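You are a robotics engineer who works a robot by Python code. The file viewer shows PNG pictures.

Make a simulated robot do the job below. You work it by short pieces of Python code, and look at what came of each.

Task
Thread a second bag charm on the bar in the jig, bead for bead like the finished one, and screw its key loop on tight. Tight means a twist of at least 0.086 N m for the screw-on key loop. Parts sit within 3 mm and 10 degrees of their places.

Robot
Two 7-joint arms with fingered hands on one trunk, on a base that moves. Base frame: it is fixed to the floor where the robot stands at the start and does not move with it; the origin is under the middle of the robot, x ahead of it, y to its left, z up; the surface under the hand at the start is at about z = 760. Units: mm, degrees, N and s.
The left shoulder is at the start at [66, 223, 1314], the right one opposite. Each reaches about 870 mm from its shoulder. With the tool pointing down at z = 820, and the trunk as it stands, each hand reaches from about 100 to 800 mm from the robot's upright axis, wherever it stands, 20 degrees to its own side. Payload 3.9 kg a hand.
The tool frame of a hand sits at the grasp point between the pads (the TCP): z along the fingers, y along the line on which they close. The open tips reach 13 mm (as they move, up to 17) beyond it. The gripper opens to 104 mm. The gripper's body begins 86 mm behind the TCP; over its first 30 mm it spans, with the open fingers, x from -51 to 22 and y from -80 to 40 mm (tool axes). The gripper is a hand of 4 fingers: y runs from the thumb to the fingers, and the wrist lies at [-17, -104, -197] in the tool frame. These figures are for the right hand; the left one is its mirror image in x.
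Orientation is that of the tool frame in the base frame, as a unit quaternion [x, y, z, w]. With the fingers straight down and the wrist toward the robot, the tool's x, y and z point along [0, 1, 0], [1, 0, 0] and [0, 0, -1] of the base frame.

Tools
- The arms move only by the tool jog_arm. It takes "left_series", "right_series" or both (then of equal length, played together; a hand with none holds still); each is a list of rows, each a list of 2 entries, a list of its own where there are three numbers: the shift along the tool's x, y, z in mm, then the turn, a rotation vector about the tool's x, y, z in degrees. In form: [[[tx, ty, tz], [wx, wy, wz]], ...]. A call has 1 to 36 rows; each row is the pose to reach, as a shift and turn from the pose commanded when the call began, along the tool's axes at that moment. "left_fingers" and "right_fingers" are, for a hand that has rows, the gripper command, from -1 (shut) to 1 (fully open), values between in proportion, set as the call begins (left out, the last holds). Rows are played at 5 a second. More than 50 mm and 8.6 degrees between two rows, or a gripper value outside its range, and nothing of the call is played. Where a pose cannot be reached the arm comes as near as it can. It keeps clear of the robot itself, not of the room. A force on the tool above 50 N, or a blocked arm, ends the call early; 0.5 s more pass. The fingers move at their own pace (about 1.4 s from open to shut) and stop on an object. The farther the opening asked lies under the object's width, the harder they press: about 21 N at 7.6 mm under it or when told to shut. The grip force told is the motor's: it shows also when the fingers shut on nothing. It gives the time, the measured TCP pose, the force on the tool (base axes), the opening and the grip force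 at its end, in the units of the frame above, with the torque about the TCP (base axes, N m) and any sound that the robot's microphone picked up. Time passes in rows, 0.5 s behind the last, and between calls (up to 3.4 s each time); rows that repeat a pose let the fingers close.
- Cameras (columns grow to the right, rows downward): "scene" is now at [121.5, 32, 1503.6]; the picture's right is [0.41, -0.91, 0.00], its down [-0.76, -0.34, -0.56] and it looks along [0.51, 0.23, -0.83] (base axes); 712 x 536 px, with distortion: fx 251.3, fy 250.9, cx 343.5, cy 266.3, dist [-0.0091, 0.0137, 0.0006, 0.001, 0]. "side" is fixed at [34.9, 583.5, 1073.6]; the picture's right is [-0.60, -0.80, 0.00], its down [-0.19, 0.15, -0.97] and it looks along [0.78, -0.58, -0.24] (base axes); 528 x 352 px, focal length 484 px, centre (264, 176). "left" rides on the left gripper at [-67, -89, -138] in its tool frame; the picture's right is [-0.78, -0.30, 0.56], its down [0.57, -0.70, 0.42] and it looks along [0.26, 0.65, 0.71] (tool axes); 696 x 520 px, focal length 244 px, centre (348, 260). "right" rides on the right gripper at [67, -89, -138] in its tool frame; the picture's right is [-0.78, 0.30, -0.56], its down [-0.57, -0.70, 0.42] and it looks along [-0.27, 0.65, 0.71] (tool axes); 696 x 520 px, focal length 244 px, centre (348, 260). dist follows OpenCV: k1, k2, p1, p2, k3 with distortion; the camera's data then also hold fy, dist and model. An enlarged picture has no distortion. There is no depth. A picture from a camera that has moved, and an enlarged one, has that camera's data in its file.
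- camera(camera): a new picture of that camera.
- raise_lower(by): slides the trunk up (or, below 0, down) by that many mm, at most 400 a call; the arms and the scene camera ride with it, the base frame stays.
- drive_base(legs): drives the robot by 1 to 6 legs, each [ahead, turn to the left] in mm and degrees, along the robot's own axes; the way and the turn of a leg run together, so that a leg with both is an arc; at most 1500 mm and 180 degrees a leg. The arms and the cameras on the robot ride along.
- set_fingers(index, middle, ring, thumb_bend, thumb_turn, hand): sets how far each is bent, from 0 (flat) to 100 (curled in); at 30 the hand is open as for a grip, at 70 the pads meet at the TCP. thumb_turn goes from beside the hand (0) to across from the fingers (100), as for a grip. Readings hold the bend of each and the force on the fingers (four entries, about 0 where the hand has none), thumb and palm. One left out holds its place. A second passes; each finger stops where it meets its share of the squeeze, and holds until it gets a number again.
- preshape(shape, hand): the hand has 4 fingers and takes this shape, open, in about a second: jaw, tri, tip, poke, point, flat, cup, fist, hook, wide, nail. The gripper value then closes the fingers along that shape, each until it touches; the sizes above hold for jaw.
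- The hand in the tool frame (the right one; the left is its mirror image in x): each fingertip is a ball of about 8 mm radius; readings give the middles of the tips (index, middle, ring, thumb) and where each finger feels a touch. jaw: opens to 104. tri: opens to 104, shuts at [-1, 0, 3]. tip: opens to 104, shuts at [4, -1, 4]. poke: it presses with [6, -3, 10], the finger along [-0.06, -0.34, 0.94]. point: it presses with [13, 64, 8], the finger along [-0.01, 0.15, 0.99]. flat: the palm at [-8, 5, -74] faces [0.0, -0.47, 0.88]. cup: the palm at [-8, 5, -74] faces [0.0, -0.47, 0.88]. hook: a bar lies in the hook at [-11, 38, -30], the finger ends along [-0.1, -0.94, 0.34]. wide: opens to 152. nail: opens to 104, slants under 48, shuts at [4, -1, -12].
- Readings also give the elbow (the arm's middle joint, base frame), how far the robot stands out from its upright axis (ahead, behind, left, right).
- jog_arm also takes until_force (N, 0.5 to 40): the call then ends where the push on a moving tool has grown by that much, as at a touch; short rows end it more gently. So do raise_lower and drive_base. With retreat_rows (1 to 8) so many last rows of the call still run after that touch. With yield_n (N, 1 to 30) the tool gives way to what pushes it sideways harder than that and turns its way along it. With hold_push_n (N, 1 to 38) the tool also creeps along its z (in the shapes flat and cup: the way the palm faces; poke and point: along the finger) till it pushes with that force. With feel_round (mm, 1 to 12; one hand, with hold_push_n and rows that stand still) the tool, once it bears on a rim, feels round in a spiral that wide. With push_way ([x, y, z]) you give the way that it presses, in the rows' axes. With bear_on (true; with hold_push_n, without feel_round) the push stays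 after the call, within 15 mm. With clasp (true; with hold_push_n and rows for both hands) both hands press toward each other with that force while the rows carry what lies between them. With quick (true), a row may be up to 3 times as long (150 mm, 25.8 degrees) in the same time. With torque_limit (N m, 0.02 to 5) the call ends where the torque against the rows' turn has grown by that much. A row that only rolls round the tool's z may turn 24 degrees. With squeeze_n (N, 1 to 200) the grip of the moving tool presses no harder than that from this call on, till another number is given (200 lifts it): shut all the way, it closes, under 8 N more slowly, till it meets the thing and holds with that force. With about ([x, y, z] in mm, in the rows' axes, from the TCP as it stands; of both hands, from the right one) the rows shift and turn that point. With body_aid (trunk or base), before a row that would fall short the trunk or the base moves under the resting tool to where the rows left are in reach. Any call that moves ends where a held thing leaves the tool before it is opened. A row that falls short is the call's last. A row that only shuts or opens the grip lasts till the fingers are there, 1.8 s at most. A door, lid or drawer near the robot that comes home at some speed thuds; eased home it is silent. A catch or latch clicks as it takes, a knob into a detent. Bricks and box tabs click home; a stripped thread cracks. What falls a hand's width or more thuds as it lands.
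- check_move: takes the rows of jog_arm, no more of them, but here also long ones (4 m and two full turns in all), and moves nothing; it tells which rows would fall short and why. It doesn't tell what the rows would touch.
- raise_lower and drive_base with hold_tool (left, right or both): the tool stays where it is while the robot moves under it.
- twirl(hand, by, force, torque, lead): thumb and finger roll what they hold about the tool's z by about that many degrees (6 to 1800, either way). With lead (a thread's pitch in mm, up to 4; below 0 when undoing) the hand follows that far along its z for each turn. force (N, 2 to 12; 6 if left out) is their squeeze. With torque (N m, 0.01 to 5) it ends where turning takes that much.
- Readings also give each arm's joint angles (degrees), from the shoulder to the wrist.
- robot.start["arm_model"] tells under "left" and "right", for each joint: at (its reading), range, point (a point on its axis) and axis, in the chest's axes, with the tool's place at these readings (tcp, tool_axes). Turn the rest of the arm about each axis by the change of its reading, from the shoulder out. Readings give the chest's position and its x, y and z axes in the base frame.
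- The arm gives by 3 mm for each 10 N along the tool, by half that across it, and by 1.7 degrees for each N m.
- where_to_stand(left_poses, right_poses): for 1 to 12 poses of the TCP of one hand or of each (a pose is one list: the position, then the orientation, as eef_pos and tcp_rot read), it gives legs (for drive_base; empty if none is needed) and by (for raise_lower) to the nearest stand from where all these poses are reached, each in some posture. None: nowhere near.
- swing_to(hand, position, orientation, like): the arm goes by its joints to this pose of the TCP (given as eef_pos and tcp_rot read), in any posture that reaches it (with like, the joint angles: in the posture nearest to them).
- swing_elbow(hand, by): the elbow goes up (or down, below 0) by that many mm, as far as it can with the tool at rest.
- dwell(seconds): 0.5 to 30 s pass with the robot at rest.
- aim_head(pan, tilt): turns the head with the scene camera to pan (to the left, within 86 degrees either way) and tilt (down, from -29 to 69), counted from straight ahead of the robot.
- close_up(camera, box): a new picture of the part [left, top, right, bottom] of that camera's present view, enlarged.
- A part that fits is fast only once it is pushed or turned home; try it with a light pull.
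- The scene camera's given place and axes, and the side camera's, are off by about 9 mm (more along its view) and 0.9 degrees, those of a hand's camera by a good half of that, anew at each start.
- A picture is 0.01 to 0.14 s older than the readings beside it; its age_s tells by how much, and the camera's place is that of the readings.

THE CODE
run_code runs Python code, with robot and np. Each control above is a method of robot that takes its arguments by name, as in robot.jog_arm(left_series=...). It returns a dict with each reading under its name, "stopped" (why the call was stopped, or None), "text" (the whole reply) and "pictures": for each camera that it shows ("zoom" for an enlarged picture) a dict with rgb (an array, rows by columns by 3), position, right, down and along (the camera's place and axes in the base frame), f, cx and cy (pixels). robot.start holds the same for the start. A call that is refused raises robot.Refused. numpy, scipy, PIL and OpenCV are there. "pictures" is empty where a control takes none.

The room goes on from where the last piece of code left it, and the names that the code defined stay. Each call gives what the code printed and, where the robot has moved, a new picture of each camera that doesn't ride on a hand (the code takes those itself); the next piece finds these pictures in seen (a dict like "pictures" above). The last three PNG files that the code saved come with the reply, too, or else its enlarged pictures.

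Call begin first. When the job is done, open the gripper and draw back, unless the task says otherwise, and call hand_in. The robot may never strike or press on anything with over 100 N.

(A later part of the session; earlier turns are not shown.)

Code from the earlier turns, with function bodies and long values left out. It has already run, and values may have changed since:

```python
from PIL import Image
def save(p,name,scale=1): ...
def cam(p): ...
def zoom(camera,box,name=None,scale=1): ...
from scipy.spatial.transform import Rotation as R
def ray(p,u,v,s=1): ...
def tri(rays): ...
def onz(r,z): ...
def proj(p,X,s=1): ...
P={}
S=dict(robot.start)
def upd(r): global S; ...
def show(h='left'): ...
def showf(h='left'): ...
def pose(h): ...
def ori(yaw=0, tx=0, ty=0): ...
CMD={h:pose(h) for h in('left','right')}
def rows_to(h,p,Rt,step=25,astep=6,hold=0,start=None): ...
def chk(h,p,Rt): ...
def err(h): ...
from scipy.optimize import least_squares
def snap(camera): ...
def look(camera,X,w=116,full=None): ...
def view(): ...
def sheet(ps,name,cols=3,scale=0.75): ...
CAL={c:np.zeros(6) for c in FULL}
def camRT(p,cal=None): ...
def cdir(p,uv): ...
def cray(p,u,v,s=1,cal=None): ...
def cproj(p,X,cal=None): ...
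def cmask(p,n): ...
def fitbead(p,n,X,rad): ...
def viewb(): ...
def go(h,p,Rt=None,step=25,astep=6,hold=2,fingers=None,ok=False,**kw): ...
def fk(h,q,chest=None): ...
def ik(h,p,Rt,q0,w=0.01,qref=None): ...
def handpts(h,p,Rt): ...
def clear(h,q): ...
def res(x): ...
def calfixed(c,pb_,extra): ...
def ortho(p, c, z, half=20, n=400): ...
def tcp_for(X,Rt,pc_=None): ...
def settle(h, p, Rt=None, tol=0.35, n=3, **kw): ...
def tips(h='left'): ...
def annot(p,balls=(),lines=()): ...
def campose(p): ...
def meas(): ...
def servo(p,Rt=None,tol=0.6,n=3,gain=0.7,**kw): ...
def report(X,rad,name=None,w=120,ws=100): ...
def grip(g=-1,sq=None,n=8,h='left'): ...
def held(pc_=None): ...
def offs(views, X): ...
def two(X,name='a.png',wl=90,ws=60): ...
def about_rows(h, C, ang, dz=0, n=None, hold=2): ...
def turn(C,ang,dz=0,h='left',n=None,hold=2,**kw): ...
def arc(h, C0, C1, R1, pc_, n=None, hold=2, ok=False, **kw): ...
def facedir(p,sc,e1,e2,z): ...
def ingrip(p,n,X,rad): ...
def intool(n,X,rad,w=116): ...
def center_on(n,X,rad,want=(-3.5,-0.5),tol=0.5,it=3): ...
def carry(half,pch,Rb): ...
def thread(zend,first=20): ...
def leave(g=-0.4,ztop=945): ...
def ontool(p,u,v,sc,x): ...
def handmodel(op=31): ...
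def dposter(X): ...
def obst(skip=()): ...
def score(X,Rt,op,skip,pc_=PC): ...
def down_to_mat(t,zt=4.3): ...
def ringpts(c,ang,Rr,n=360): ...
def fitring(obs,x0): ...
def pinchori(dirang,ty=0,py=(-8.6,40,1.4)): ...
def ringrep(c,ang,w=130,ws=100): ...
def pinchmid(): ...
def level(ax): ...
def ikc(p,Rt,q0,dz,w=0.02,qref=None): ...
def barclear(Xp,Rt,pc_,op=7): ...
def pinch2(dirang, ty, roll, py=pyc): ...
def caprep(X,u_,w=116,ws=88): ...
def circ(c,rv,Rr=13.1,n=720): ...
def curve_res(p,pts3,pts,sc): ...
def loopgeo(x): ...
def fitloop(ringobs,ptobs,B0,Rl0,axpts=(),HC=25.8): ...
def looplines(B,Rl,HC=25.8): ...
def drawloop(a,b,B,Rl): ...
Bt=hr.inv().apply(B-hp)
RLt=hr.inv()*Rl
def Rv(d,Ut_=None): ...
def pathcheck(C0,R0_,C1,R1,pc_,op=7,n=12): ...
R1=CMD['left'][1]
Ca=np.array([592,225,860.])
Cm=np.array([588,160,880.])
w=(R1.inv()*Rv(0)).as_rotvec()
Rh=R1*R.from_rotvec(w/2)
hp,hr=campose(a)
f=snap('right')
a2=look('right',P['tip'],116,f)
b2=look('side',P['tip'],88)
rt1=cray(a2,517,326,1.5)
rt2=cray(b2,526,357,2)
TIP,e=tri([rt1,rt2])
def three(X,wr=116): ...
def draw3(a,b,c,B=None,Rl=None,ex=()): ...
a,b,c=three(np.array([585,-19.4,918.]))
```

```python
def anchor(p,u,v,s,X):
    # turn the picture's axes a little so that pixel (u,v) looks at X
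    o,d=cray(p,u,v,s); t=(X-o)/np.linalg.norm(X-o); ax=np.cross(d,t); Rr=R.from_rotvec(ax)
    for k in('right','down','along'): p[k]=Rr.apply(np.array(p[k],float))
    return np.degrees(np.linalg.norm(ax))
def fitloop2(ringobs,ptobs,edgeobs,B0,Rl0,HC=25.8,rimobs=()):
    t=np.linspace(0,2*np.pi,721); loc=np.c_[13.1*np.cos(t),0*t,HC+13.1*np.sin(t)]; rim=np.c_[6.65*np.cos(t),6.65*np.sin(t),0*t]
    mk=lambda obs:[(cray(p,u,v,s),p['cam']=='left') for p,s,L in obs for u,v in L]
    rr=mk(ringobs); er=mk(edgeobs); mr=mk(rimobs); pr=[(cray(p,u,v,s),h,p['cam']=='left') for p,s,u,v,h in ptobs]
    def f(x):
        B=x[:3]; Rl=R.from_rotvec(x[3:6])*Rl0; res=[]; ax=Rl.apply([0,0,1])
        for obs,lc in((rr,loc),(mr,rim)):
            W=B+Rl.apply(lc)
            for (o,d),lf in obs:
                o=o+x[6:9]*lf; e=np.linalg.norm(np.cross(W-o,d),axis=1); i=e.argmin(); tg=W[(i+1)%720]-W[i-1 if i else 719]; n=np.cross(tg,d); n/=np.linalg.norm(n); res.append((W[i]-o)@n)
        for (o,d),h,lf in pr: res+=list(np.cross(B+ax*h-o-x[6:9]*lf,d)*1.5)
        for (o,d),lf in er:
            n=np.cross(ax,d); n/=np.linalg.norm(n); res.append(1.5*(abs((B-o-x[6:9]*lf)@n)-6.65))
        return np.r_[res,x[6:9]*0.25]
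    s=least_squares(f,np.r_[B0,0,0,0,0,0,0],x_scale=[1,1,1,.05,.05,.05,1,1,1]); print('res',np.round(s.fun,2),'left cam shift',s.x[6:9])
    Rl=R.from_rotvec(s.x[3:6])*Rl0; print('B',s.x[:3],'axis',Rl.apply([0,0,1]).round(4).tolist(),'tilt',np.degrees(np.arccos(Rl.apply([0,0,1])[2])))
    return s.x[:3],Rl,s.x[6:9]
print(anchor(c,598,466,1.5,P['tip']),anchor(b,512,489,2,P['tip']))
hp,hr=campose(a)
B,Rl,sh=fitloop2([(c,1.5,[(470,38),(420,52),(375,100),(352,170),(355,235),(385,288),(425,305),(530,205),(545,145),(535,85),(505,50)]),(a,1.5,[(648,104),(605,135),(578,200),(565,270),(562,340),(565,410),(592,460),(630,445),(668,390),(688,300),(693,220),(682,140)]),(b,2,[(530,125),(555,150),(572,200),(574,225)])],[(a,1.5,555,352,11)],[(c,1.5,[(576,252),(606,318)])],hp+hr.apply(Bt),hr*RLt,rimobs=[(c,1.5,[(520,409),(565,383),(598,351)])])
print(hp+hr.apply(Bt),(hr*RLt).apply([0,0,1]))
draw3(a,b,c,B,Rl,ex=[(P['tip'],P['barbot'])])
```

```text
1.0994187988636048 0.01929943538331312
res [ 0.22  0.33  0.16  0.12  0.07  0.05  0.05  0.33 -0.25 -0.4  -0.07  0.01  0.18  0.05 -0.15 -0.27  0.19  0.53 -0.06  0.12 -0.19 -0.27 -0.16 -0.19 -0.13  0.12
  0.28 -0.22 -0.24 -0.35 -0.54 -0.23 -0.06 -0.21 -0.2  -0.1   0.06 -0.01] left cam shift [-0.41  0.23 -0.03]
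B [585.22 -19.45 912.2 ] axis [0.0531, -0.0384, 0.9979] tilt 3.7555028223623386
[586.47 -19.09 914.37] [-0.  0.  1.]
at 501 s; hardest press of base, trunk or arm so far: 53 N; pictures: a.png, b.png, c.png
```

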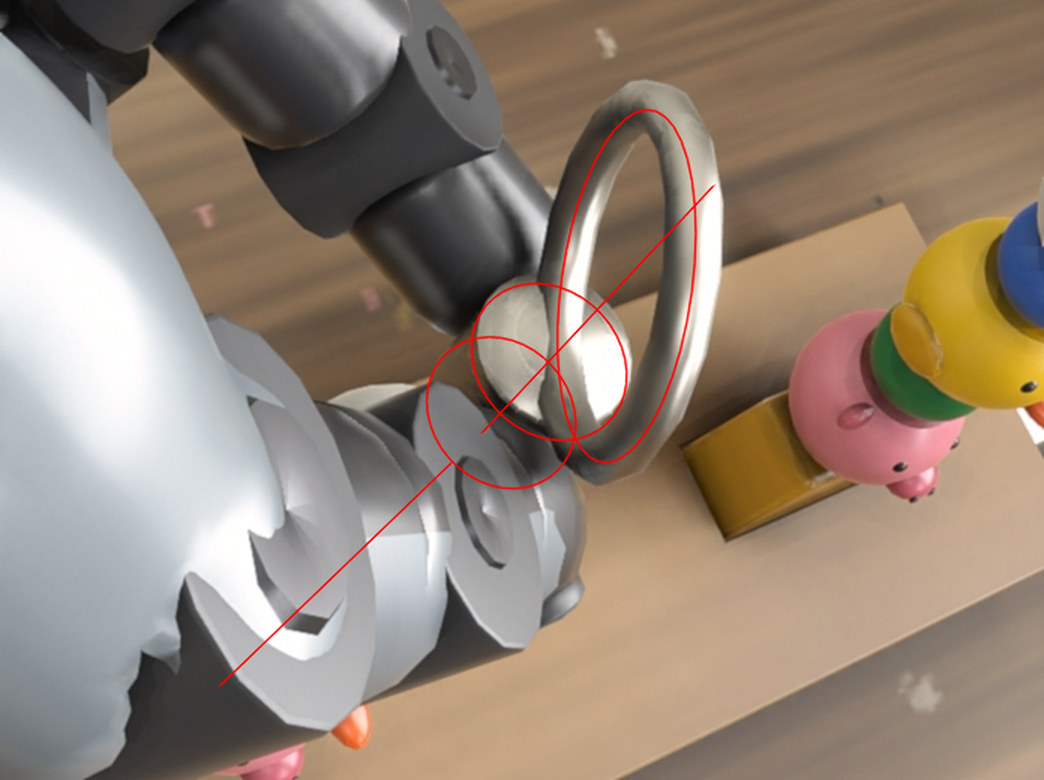

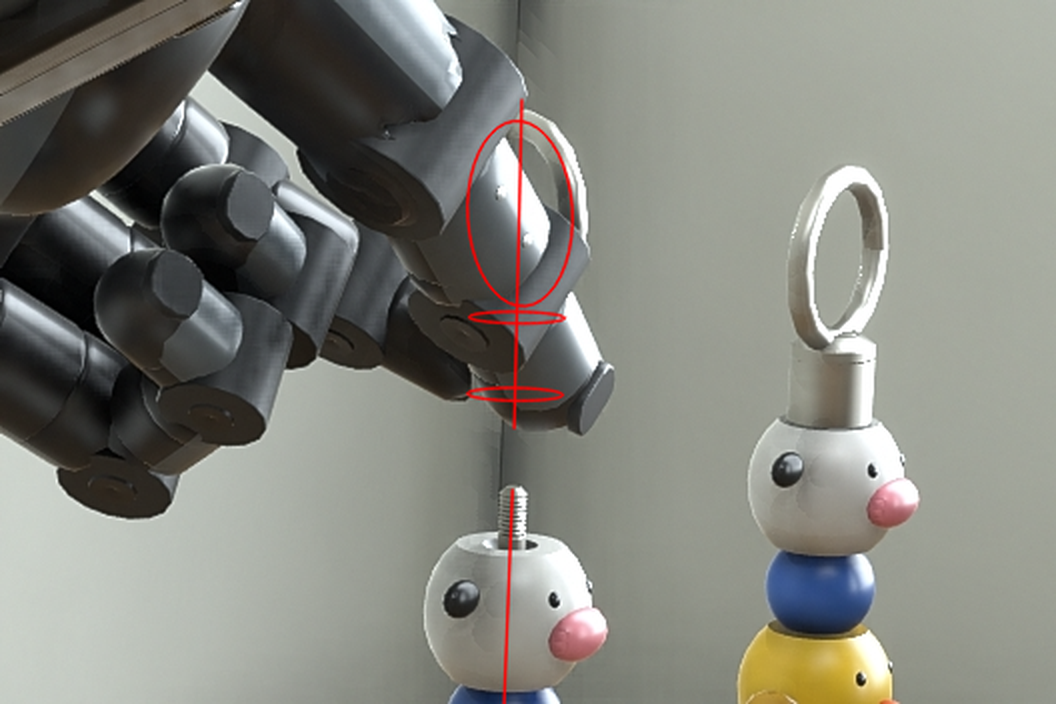

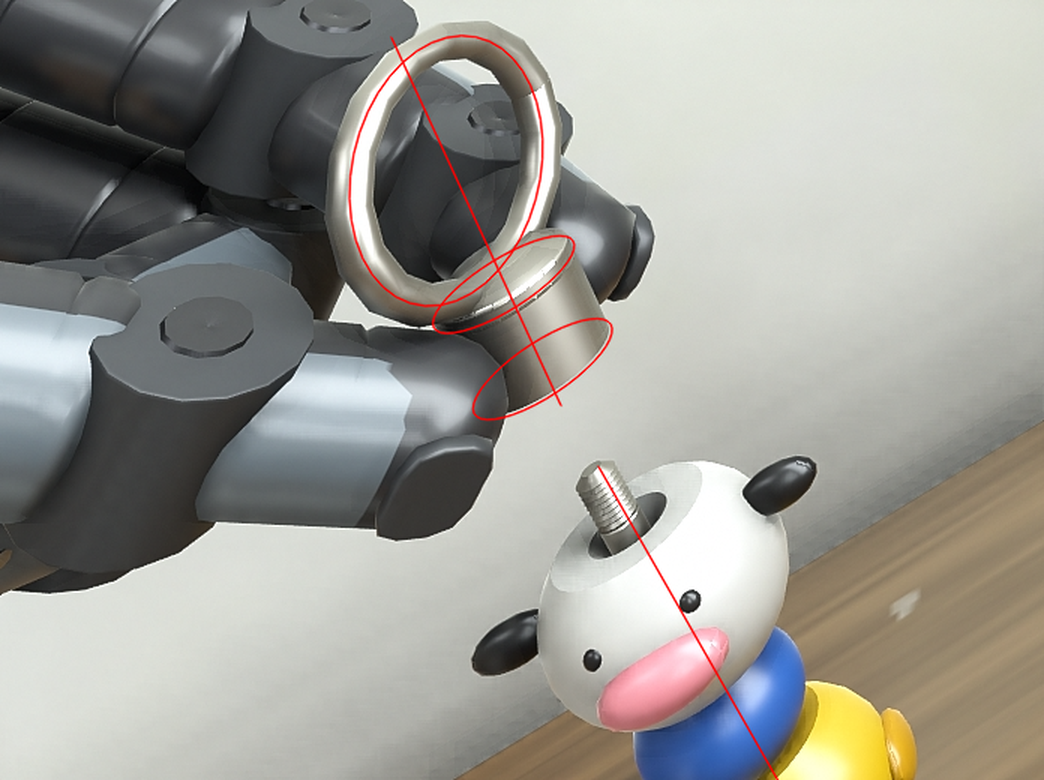

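```python
pc_,rc_=CMD['left']; Bt=rc_.inv().apply(B-pc_); RLt=rc_.inv()*Rl; Ut=RLt.apply([0,0,1]); print(Bt,Ut)
Rn=level(Rl.apply([0,0,1]))*rc_
arc('left',None,np.array([585.0,-19.4,902.]),Rn,Bt,n=6,hold=3); show(); showf(); print(S['left_touch'])
a,b,c=three(np.array([585,-19.4,912.]))
draw3(a,b,c)
```

```text
[-1.91  0.2   8.59] [-0.76 -0.23 -0.6 ]
left pos [586.3, -10.6, 906.1] q [0.594, 0.67, -0.378, 0.235] F [-0.2, 0.1, -0.7] T [0.0, 0.02, -0.01] open 4.7 gf 2.9 stopped None
left tip open 4.7 bend [68.0, 97.0, 99.0, 67.0, 100.0] tips [[-8.0, 9.2, 5.0], [10.8, -4.1, -51.8], [30.1, -6.2, -59.8], [2.0, -11.5, 2.1]] ff [3.1, 0.1, 0.0, 0.1, 3.2, 0.1]
[[-6.8, 4.3, 5.9], None, None, [-2.4, -6.8, 5.4]]
at 503 s; hardest press of base, trunk or arm so far: 53 N; pictures: scene, side, a.png, b.png, c.png
```

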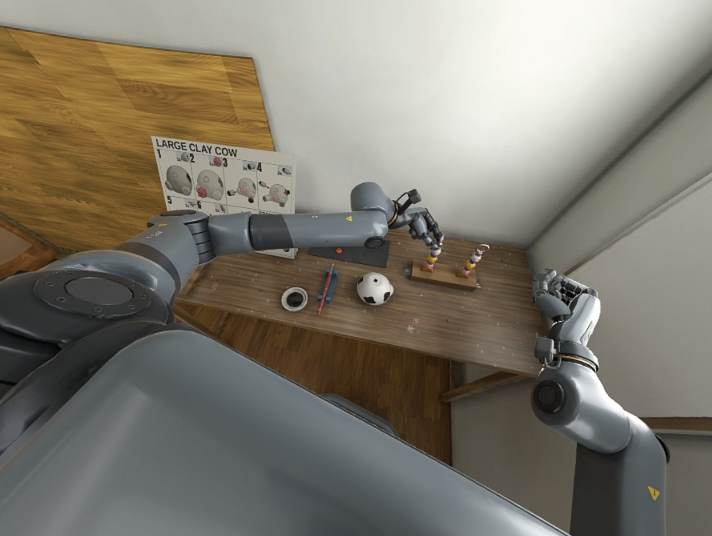

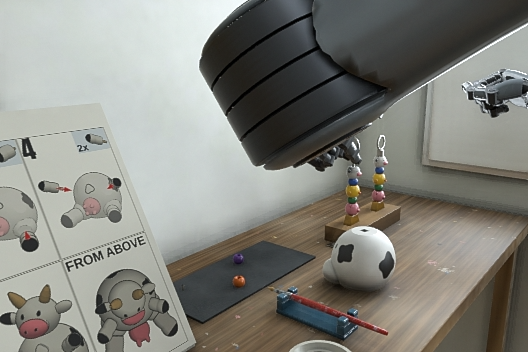

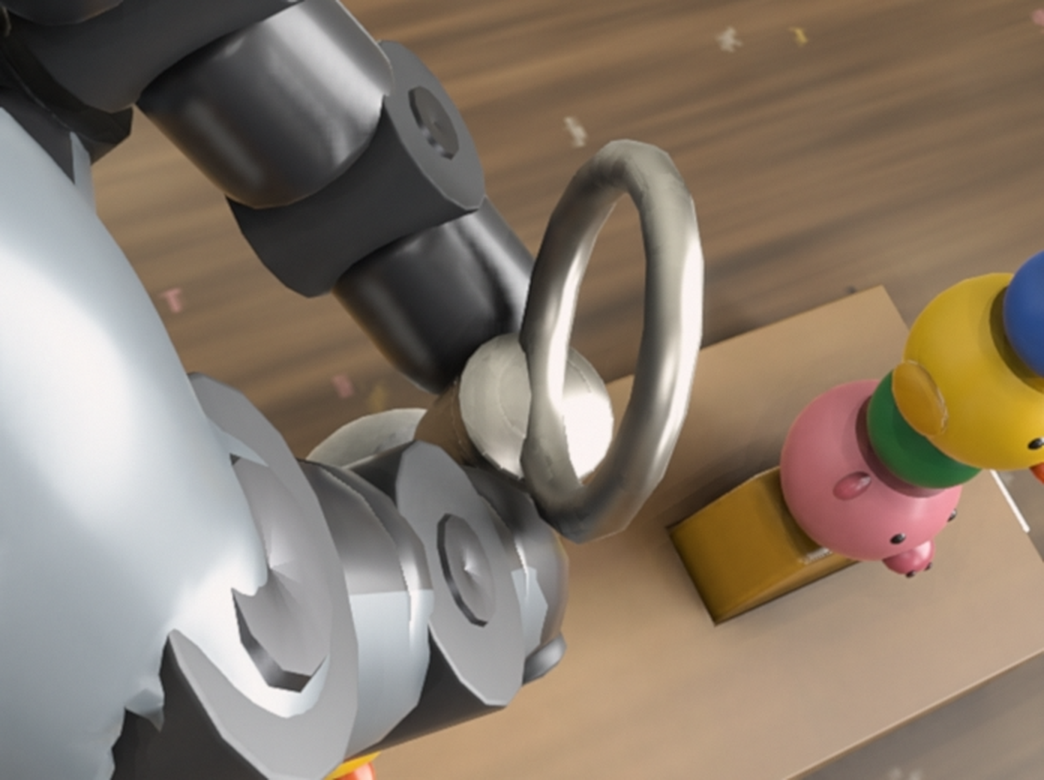

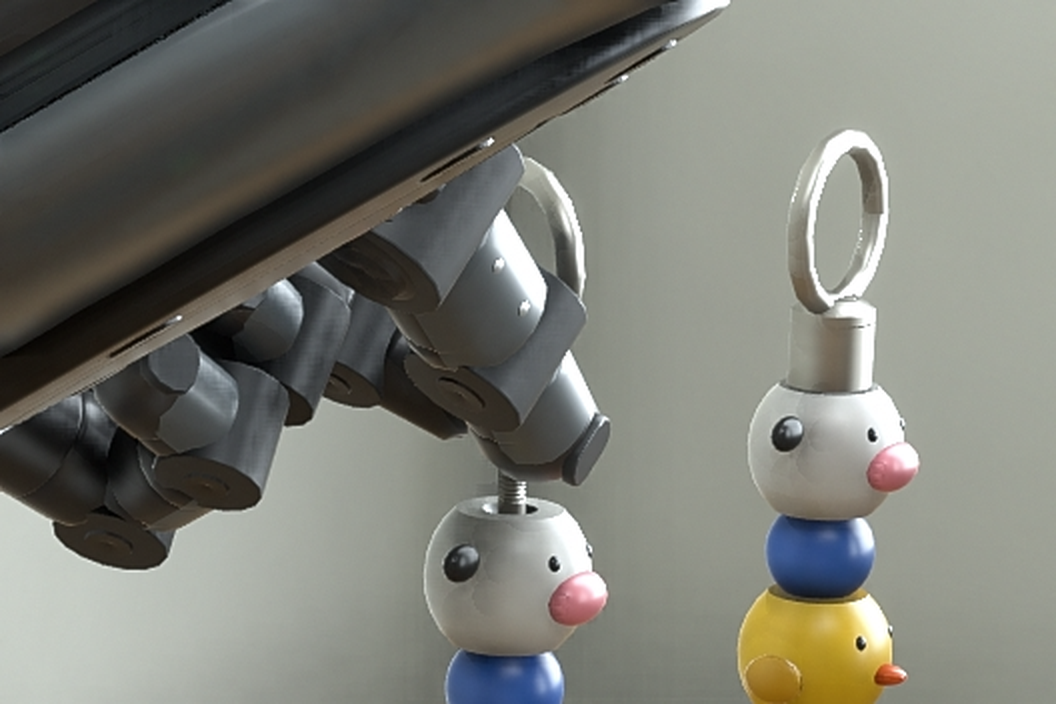

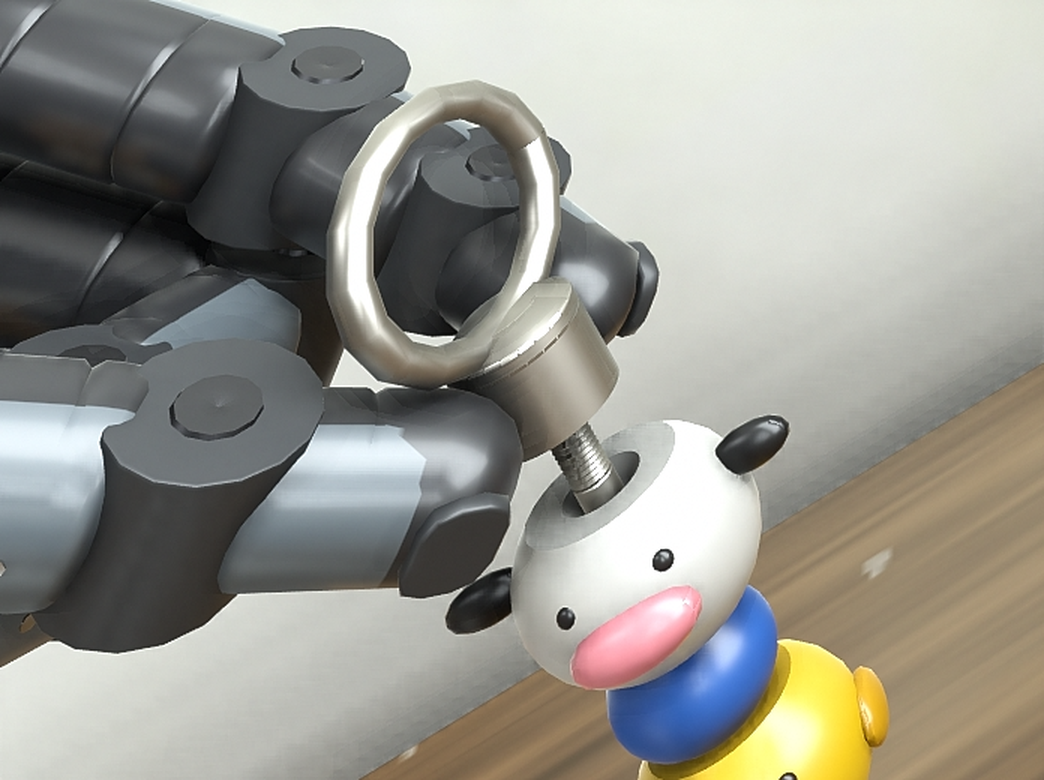

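```python
print(anchor(c,571,425,1.5,P['tip']),anchor(b,512,453,2,P['tip']))
RC={k:np.array(c[k],float) for k in('position','right','down','along')}
hp,hr=campose(a); pc_,rc_=CMD['left']
B,Rl,sh=fitloop2([(c,1.5,[(470,99),(420,115),(378,160),(352,230),(355,300),(385,355),(425,369),(527,265),(541,205),(532,145),(503,110)]),(a,1.5,[(630,163),(587,194),(560,259),(547,329),(544,399),(547,469),(574,519),(612,504),(650,449),(670,359),(675,279),(664,199)]),(b,2,[(530,174),(553,198),(569,250),(571,275)])],[(a,1.5,537,411,11)],[(c,1.5,[(582,302),(616,364)])],pc_+rc_.apply(Bt),rc_*RLt,rimobs=[(c,1.5,[(536,457),(578,430),(610,395)])])
draw3(a,b,c,B,Rl,ex=[(P['tip'],P['barbot'])])
```

```text
1.0940269846834612 0.017348467874637
res [ 0.15  0.44  0.3   0.12  0.12 -0.02  0.1   0.5  -0.06 -0.33 -0.11  0.06  0.2   0.04 -0.17 -0.3   0.17  0.52 -0.06  0.1  -0.21 -0.28 -0.16 -0.15  0.   -0.01
  0.13 -0.29 -0.23 -0.2  -0.54 -0.12 -0.13 -0.11 -0.19  0.35  0.34 -0.01] left cam shift [ 1.4   1.36 -0.03]
B [584.91 -18.7  900.69] axis [-0.0031, -0.0024, 1.0] tilt 0.22648858503637936
at 503 s; hardest press of base, trunk or arm so far: 53 N; pictures: a.png, b.png, c.png
```

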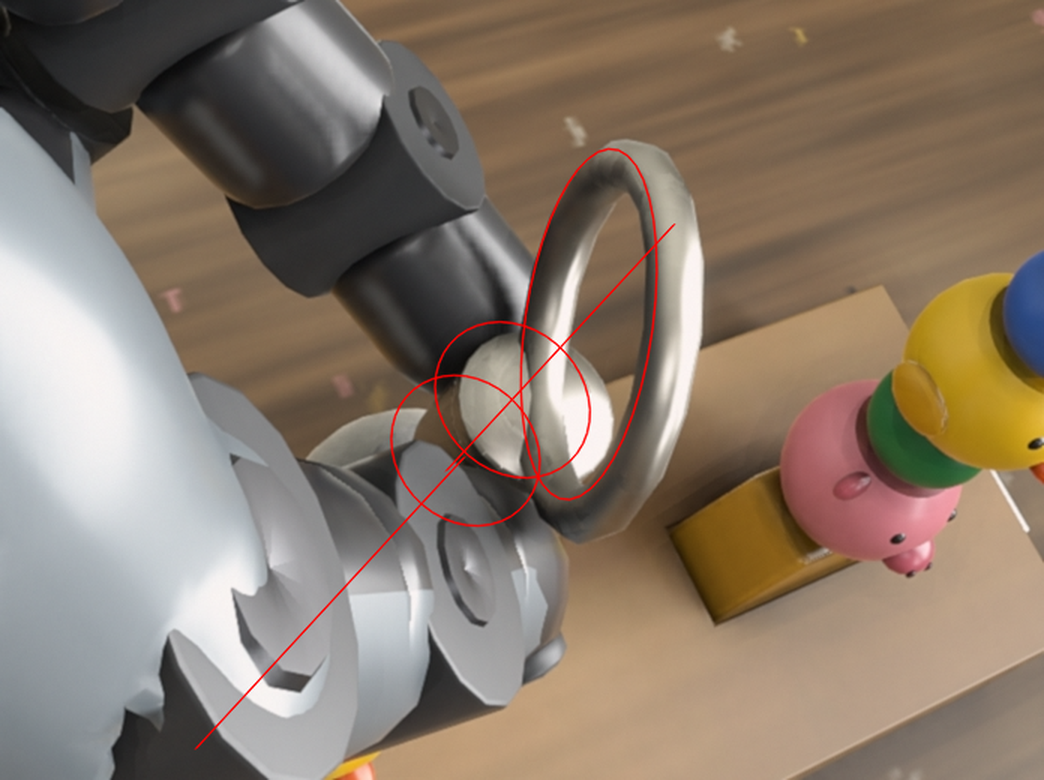

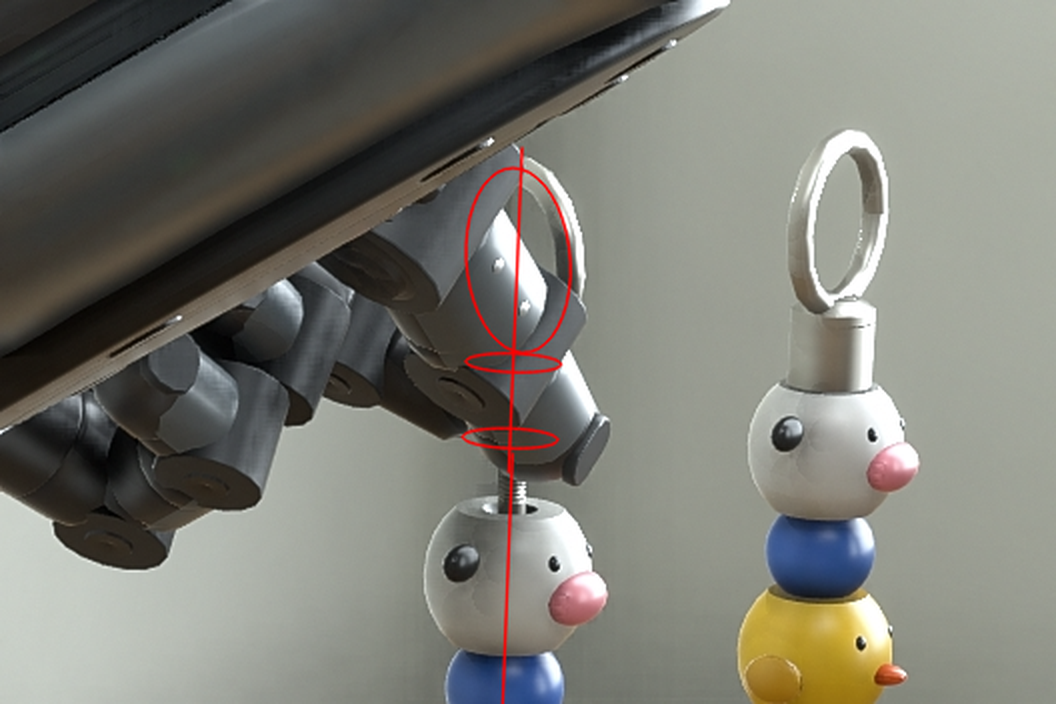

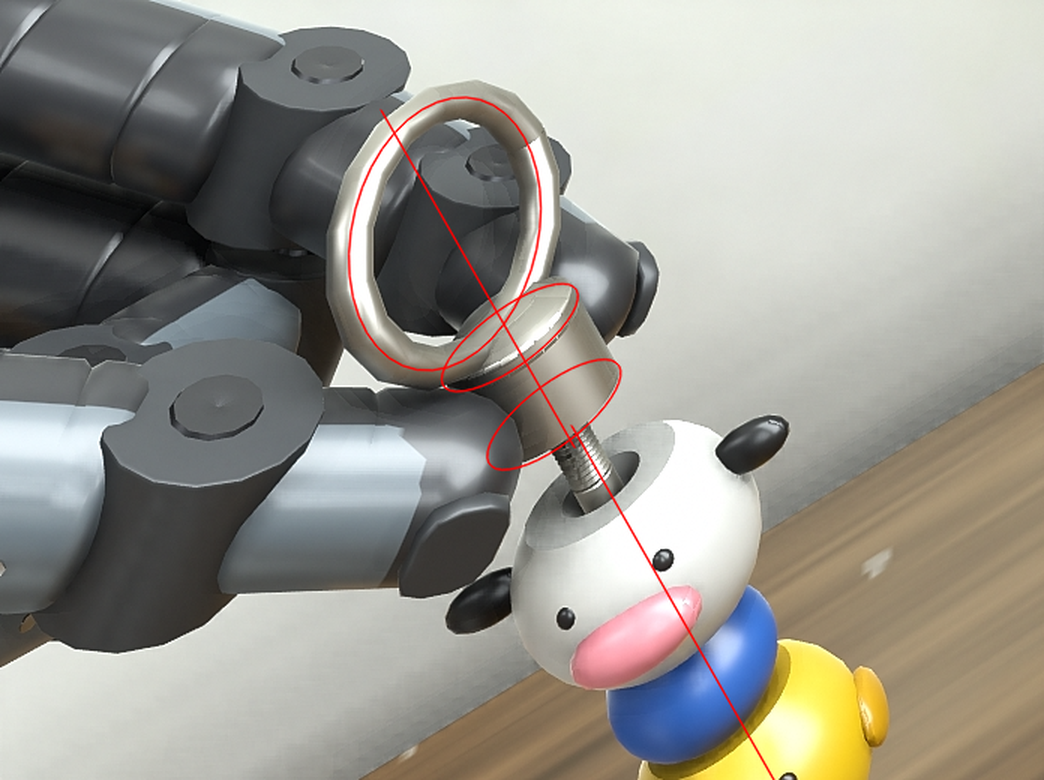

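```python
Bt=rc_.inv().apply(B-pc_); RLt=rc_.inv()*Rl
go('left',CMD['left'][0]+[0.1,-0.8,0],hold=2)
z0=CMD['left'][0][2]
r=go('left',CMD['left'][0]+[0,0,-7],step=0.4,until_force=1.5,ok=True,hold=3); show(); showf(); print(S['left_touch'],r.get('left_mean force'),z0)
print([k for k in r.keys() if 'sound' in k or 'hear' in k], r['text'][-400:])
def three(X,wr=116):
    a=look('left',X,116); b=look('side',X,88); c=look('right',X,wr)
    c['rawpos']=np.array(c['position'],float)
    for k in RC: c[k]=RC[k]
    return a,b,c
a,b,c=three(np.array([585,-19.4,912.])); print(c['rawpos']-RC['position'])
draw3(a,b,c)
```

```text
left pos [585.9, -12.1, 898.6] q [0.595, 0.669, -0.378, 0.235] F [-0.2, -0.5, -1.2] T [-0.02, -0.02, -0.02] open 4.7 gf 2.7 stopped None
left tip open 4.7 bend [68.0, 97.0, 99.0, 67.0, 100.0] tips [[-8.0, 9.2, 5.0], [10.8, -4.1, -51.8], [30.1, -6.2, -59.8], [2.0, -11.5, 2.1]] ff [3.1, 0.0, 0.1, 0.0, 3.2, 0.0]
[[-7.3, 4.6, 6.6], None, None, [-3.2, -7.8, 5.8]] [0.28, 0.08, -0.22] 905.7756041062232
[] 959.9]
left joints allow a turn about the tool's z of: [30.0, -140.0]
trunk travel left (down, up): [-667.0, 273.0]
robot x, y, heading: [0.6, 1.0, 0.0]
stands out: [640.0, 235.0, 468.0, 345.0]
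chest position: [0.3, 1.1, 1213.9]
chest axes: [[1.0, 0.0023, -0.0001], [-0.0023, 1.0, 0.0], [0.0001, 0.0, 1.0]]
head pan, tilt: [24.1, 56.2]
hardest press of base, trunk or arm so far: 53 N
stops so far: 1
[ 0.1 -0.1  0. ]
at 508 s; hardest press of base, trunk or arm so far: 53 N; pictures: scene, side, a.png, b.png, c.png
```

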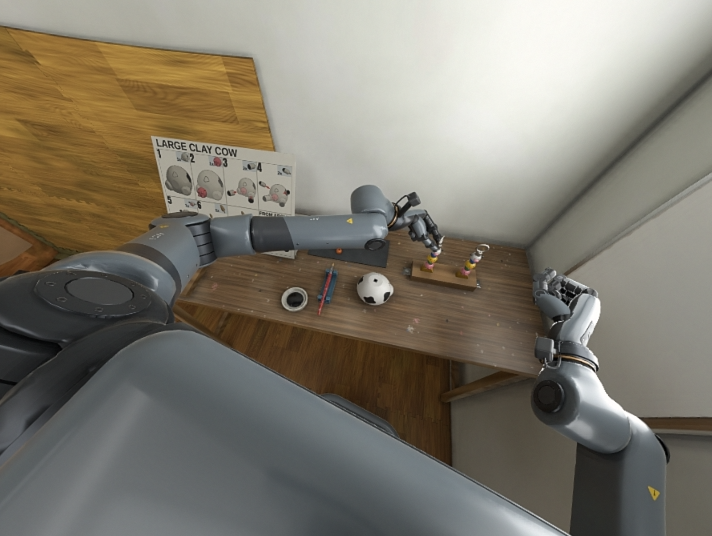

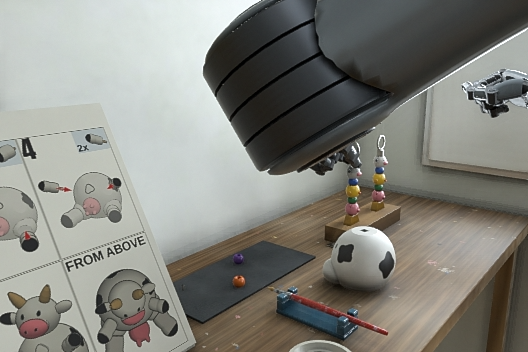

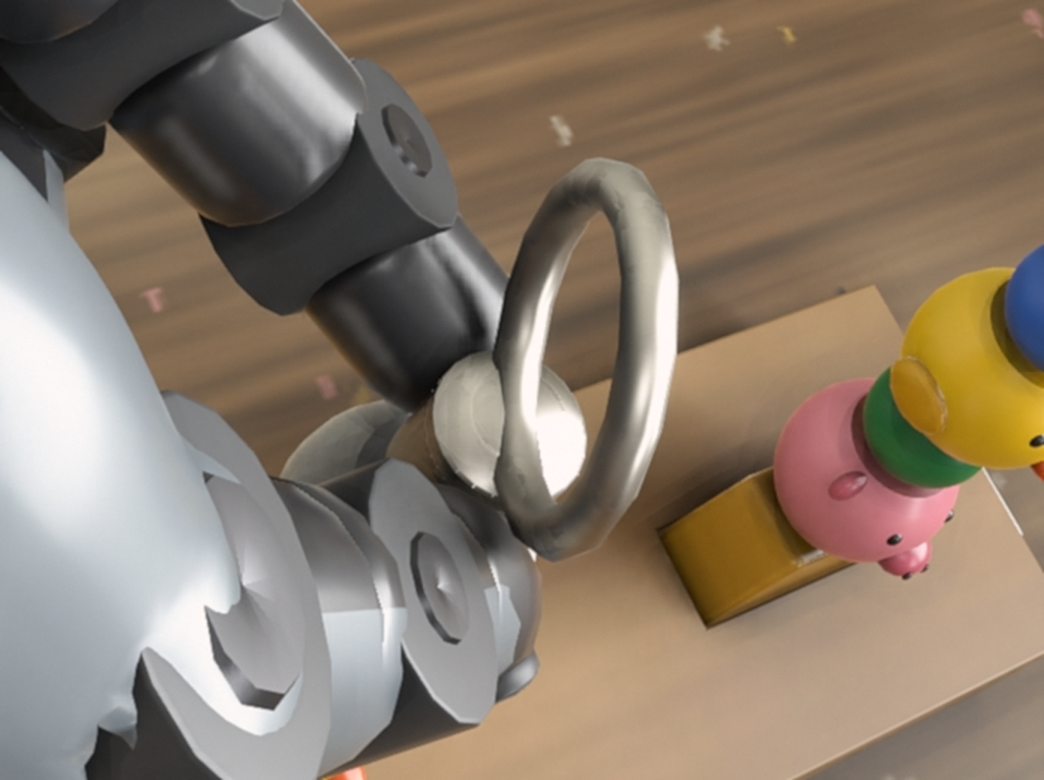

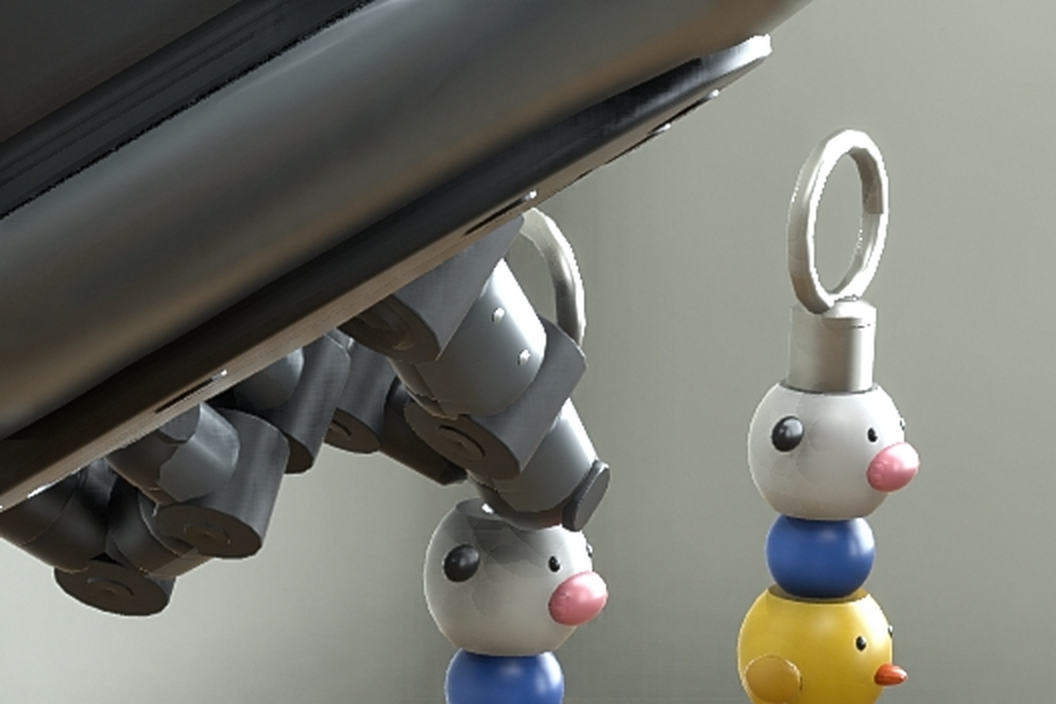

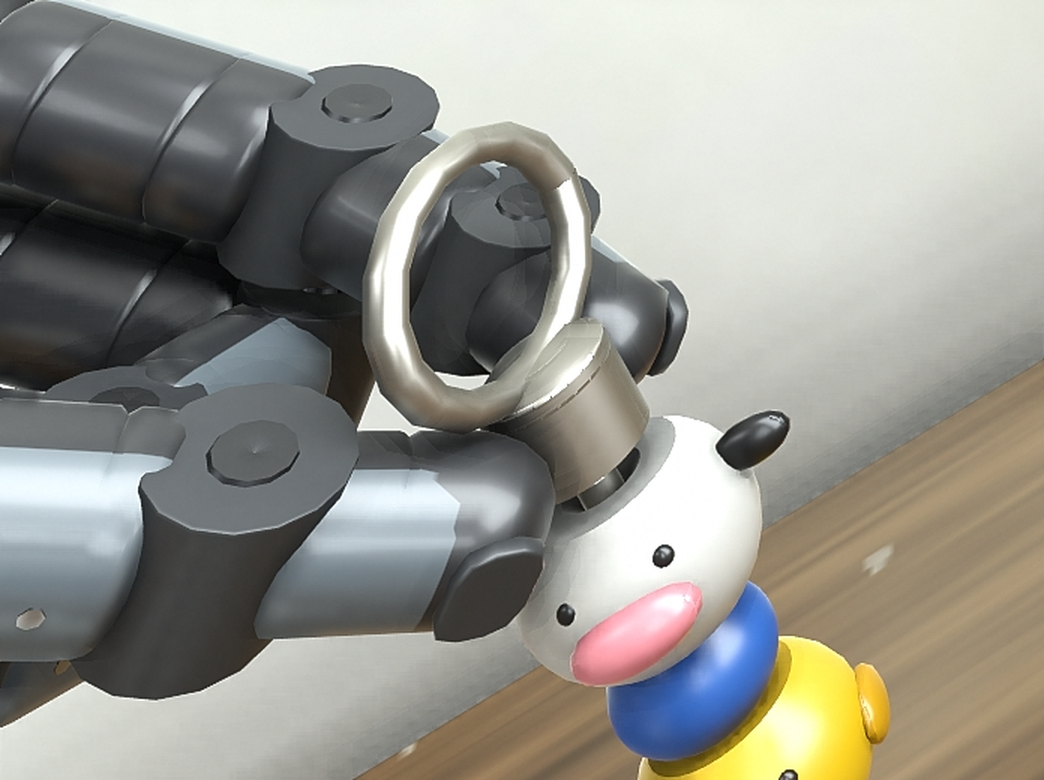

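```python
r=go('left',CMD['left'][0]+[0,0,-2.0],step=0.2,until_force=1.2,ok=True,hold=4); show(); showf(); print(S['left_touch'],r.get('left_mean force'))
r=upd(robot.dwell(seconds=1.5)); print(r.get('left_mean force'), S['left_finger forces'])
a,b,c=three(np.array([585,-19.4,912.])); print(c['rawpos']-RC['position'])
draw3(a,b,c)
```

```text
left pos [585.7, -12.4, 897.3] q [0.594, 0.67, -0.378, 0.235] F [0.9, 0.0, -0.3] T [0.03, -0.01, -0.03] open 4.7 gf 3.4 stopped None
left tip open 4.7 bend [68.0, 97.0, 99.0, 67.0, 100.0] tips [[-8.0, 9.2, 5.0], [10.8, -4.1, -51.8], [30.1, -6.2, -59.8], [2.0, -11.5, 2.1]] ff [3.1, 0.0, 0.0, 0.1, 3.1, 0.0]
[[-7.1, 3.9, 6.1], None, None, [-2.8, -7.5, 5.1]] [-0.18, 0.23, -1.15]
[-0.14, -0.11, -0.95] [3.0, 0.0, 0.0, 0.1, 3.0, 0.0]
[ 0.2 -0.1 -0.1]
at 512 s; hardest press of base, trunk or arm so far: 53 N; pictures: scene, side, a.png, b.png, c.png
```

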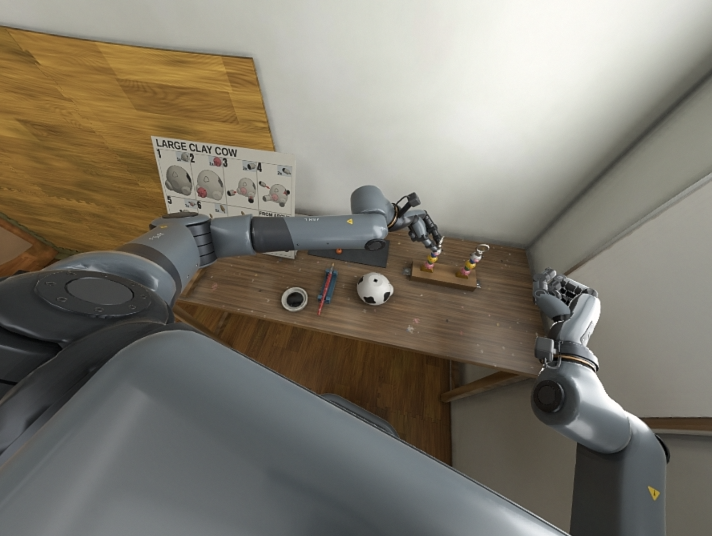

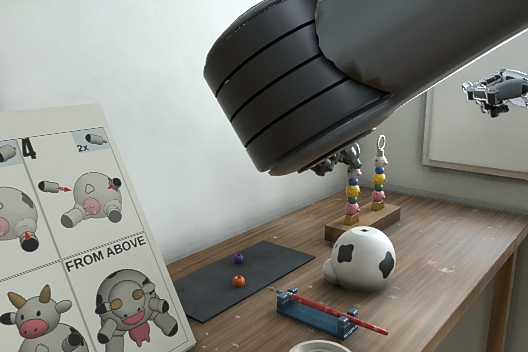

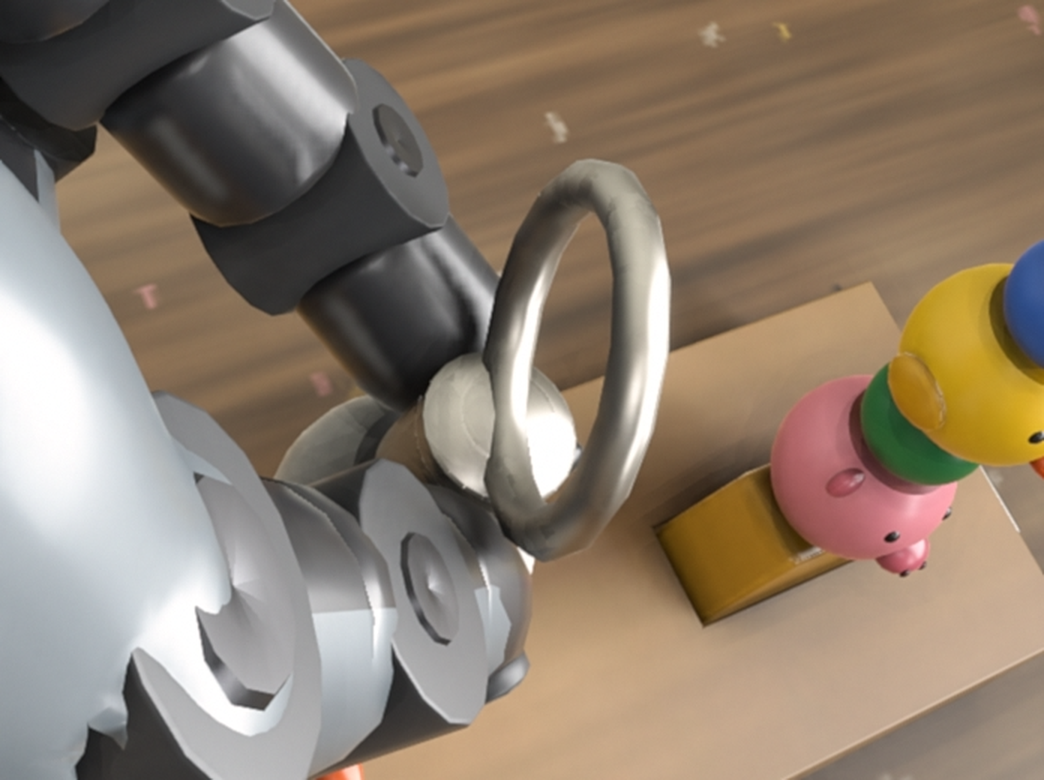

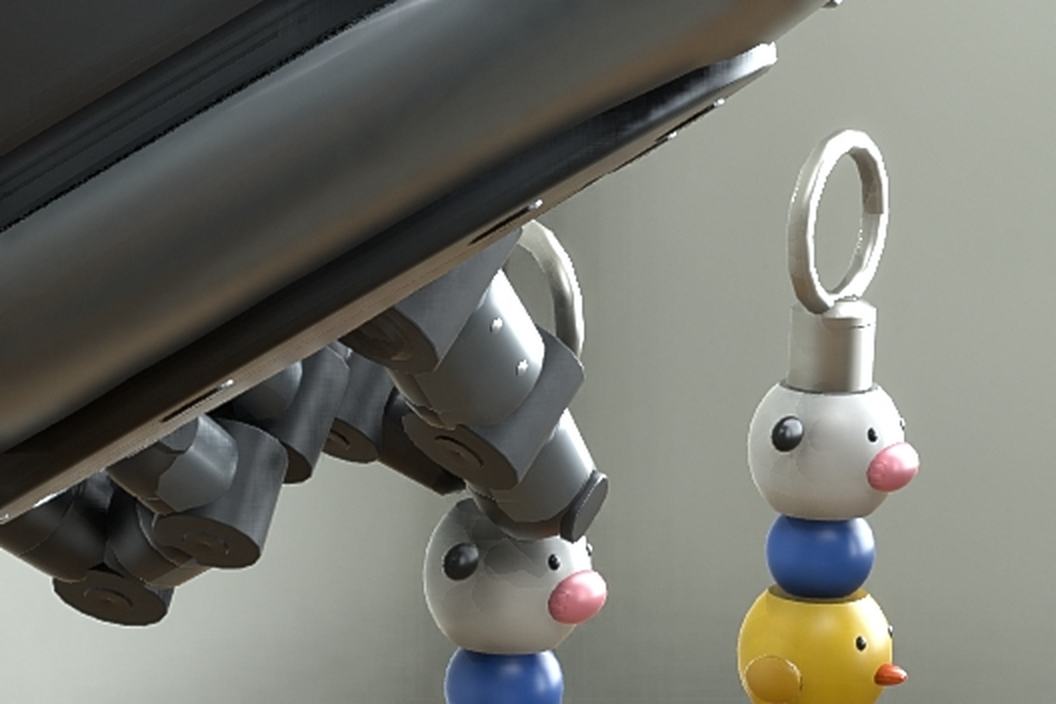

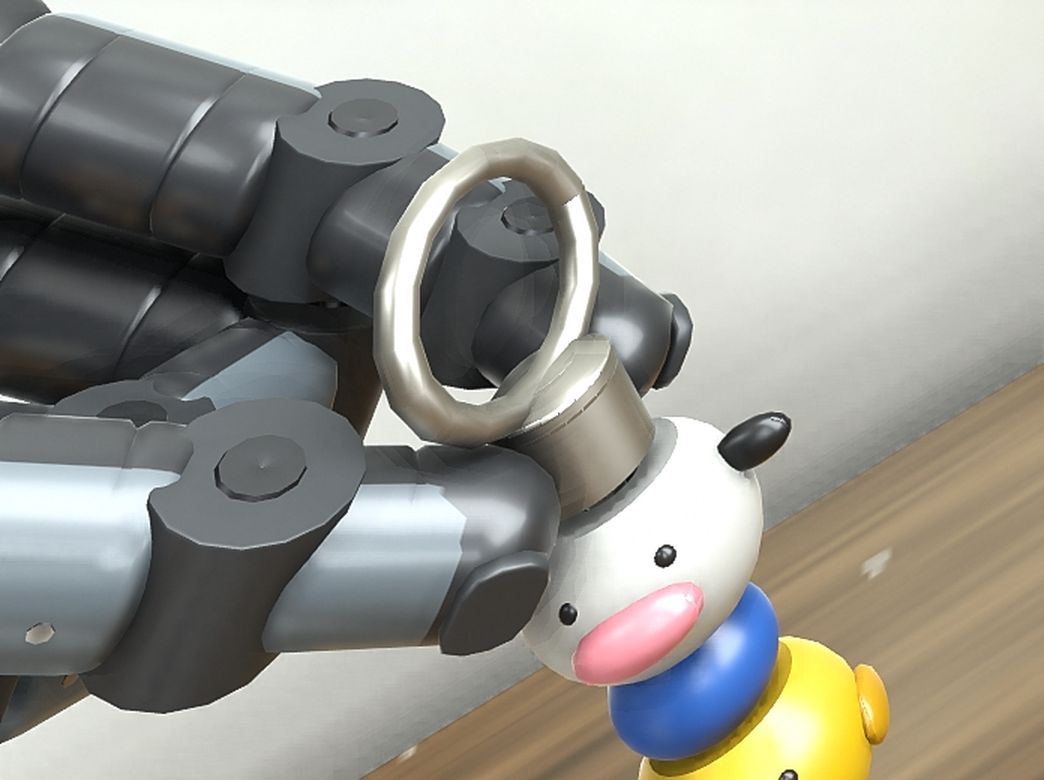

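```python
go('left',CMD['left'][0]+[0,0,0.8],hold=1)
r=grip(-0.55,None,8); show(); showf(); print(S['left_touch'],r.get('left_mean force'))
a,b,c=three(np.array([585,-19.4,912.])); print(c['rawpos']-RC['position'])
draw3(a,b,c)
```

```text
left pos [586.4, -11.2, 897.7] q [0.595, 0.669, -0.378, 0.235] F [-0.2, -0.4, -0.4] T [-0.02, 0.0, 0.01] open 21.2 gf 0.1 stopped None
left tip open 21.2 bend [61.0, 93.0, 95.0, 62.0, 100.0] tips [[-8.6, 19.4, 4.6], [10.8, -3.7, -45.6], [30.6, -6.6, -54.1], [0.0, -20.4, 2.6]] ff [0.0, 0.0, 0.0, 0.0, 0.0, 0.0]
[[-6.8, 3.0, 6.9], None, None, [-2.9, -6.4, 5.0]] [0.06, 0.13, -0.02]
[ 0.1 -0.1  0. ]
at 516 s; hardest press of base, trunk or arm so far: 53 N; pictures: scene, side, a.png, b.png, c.png
```

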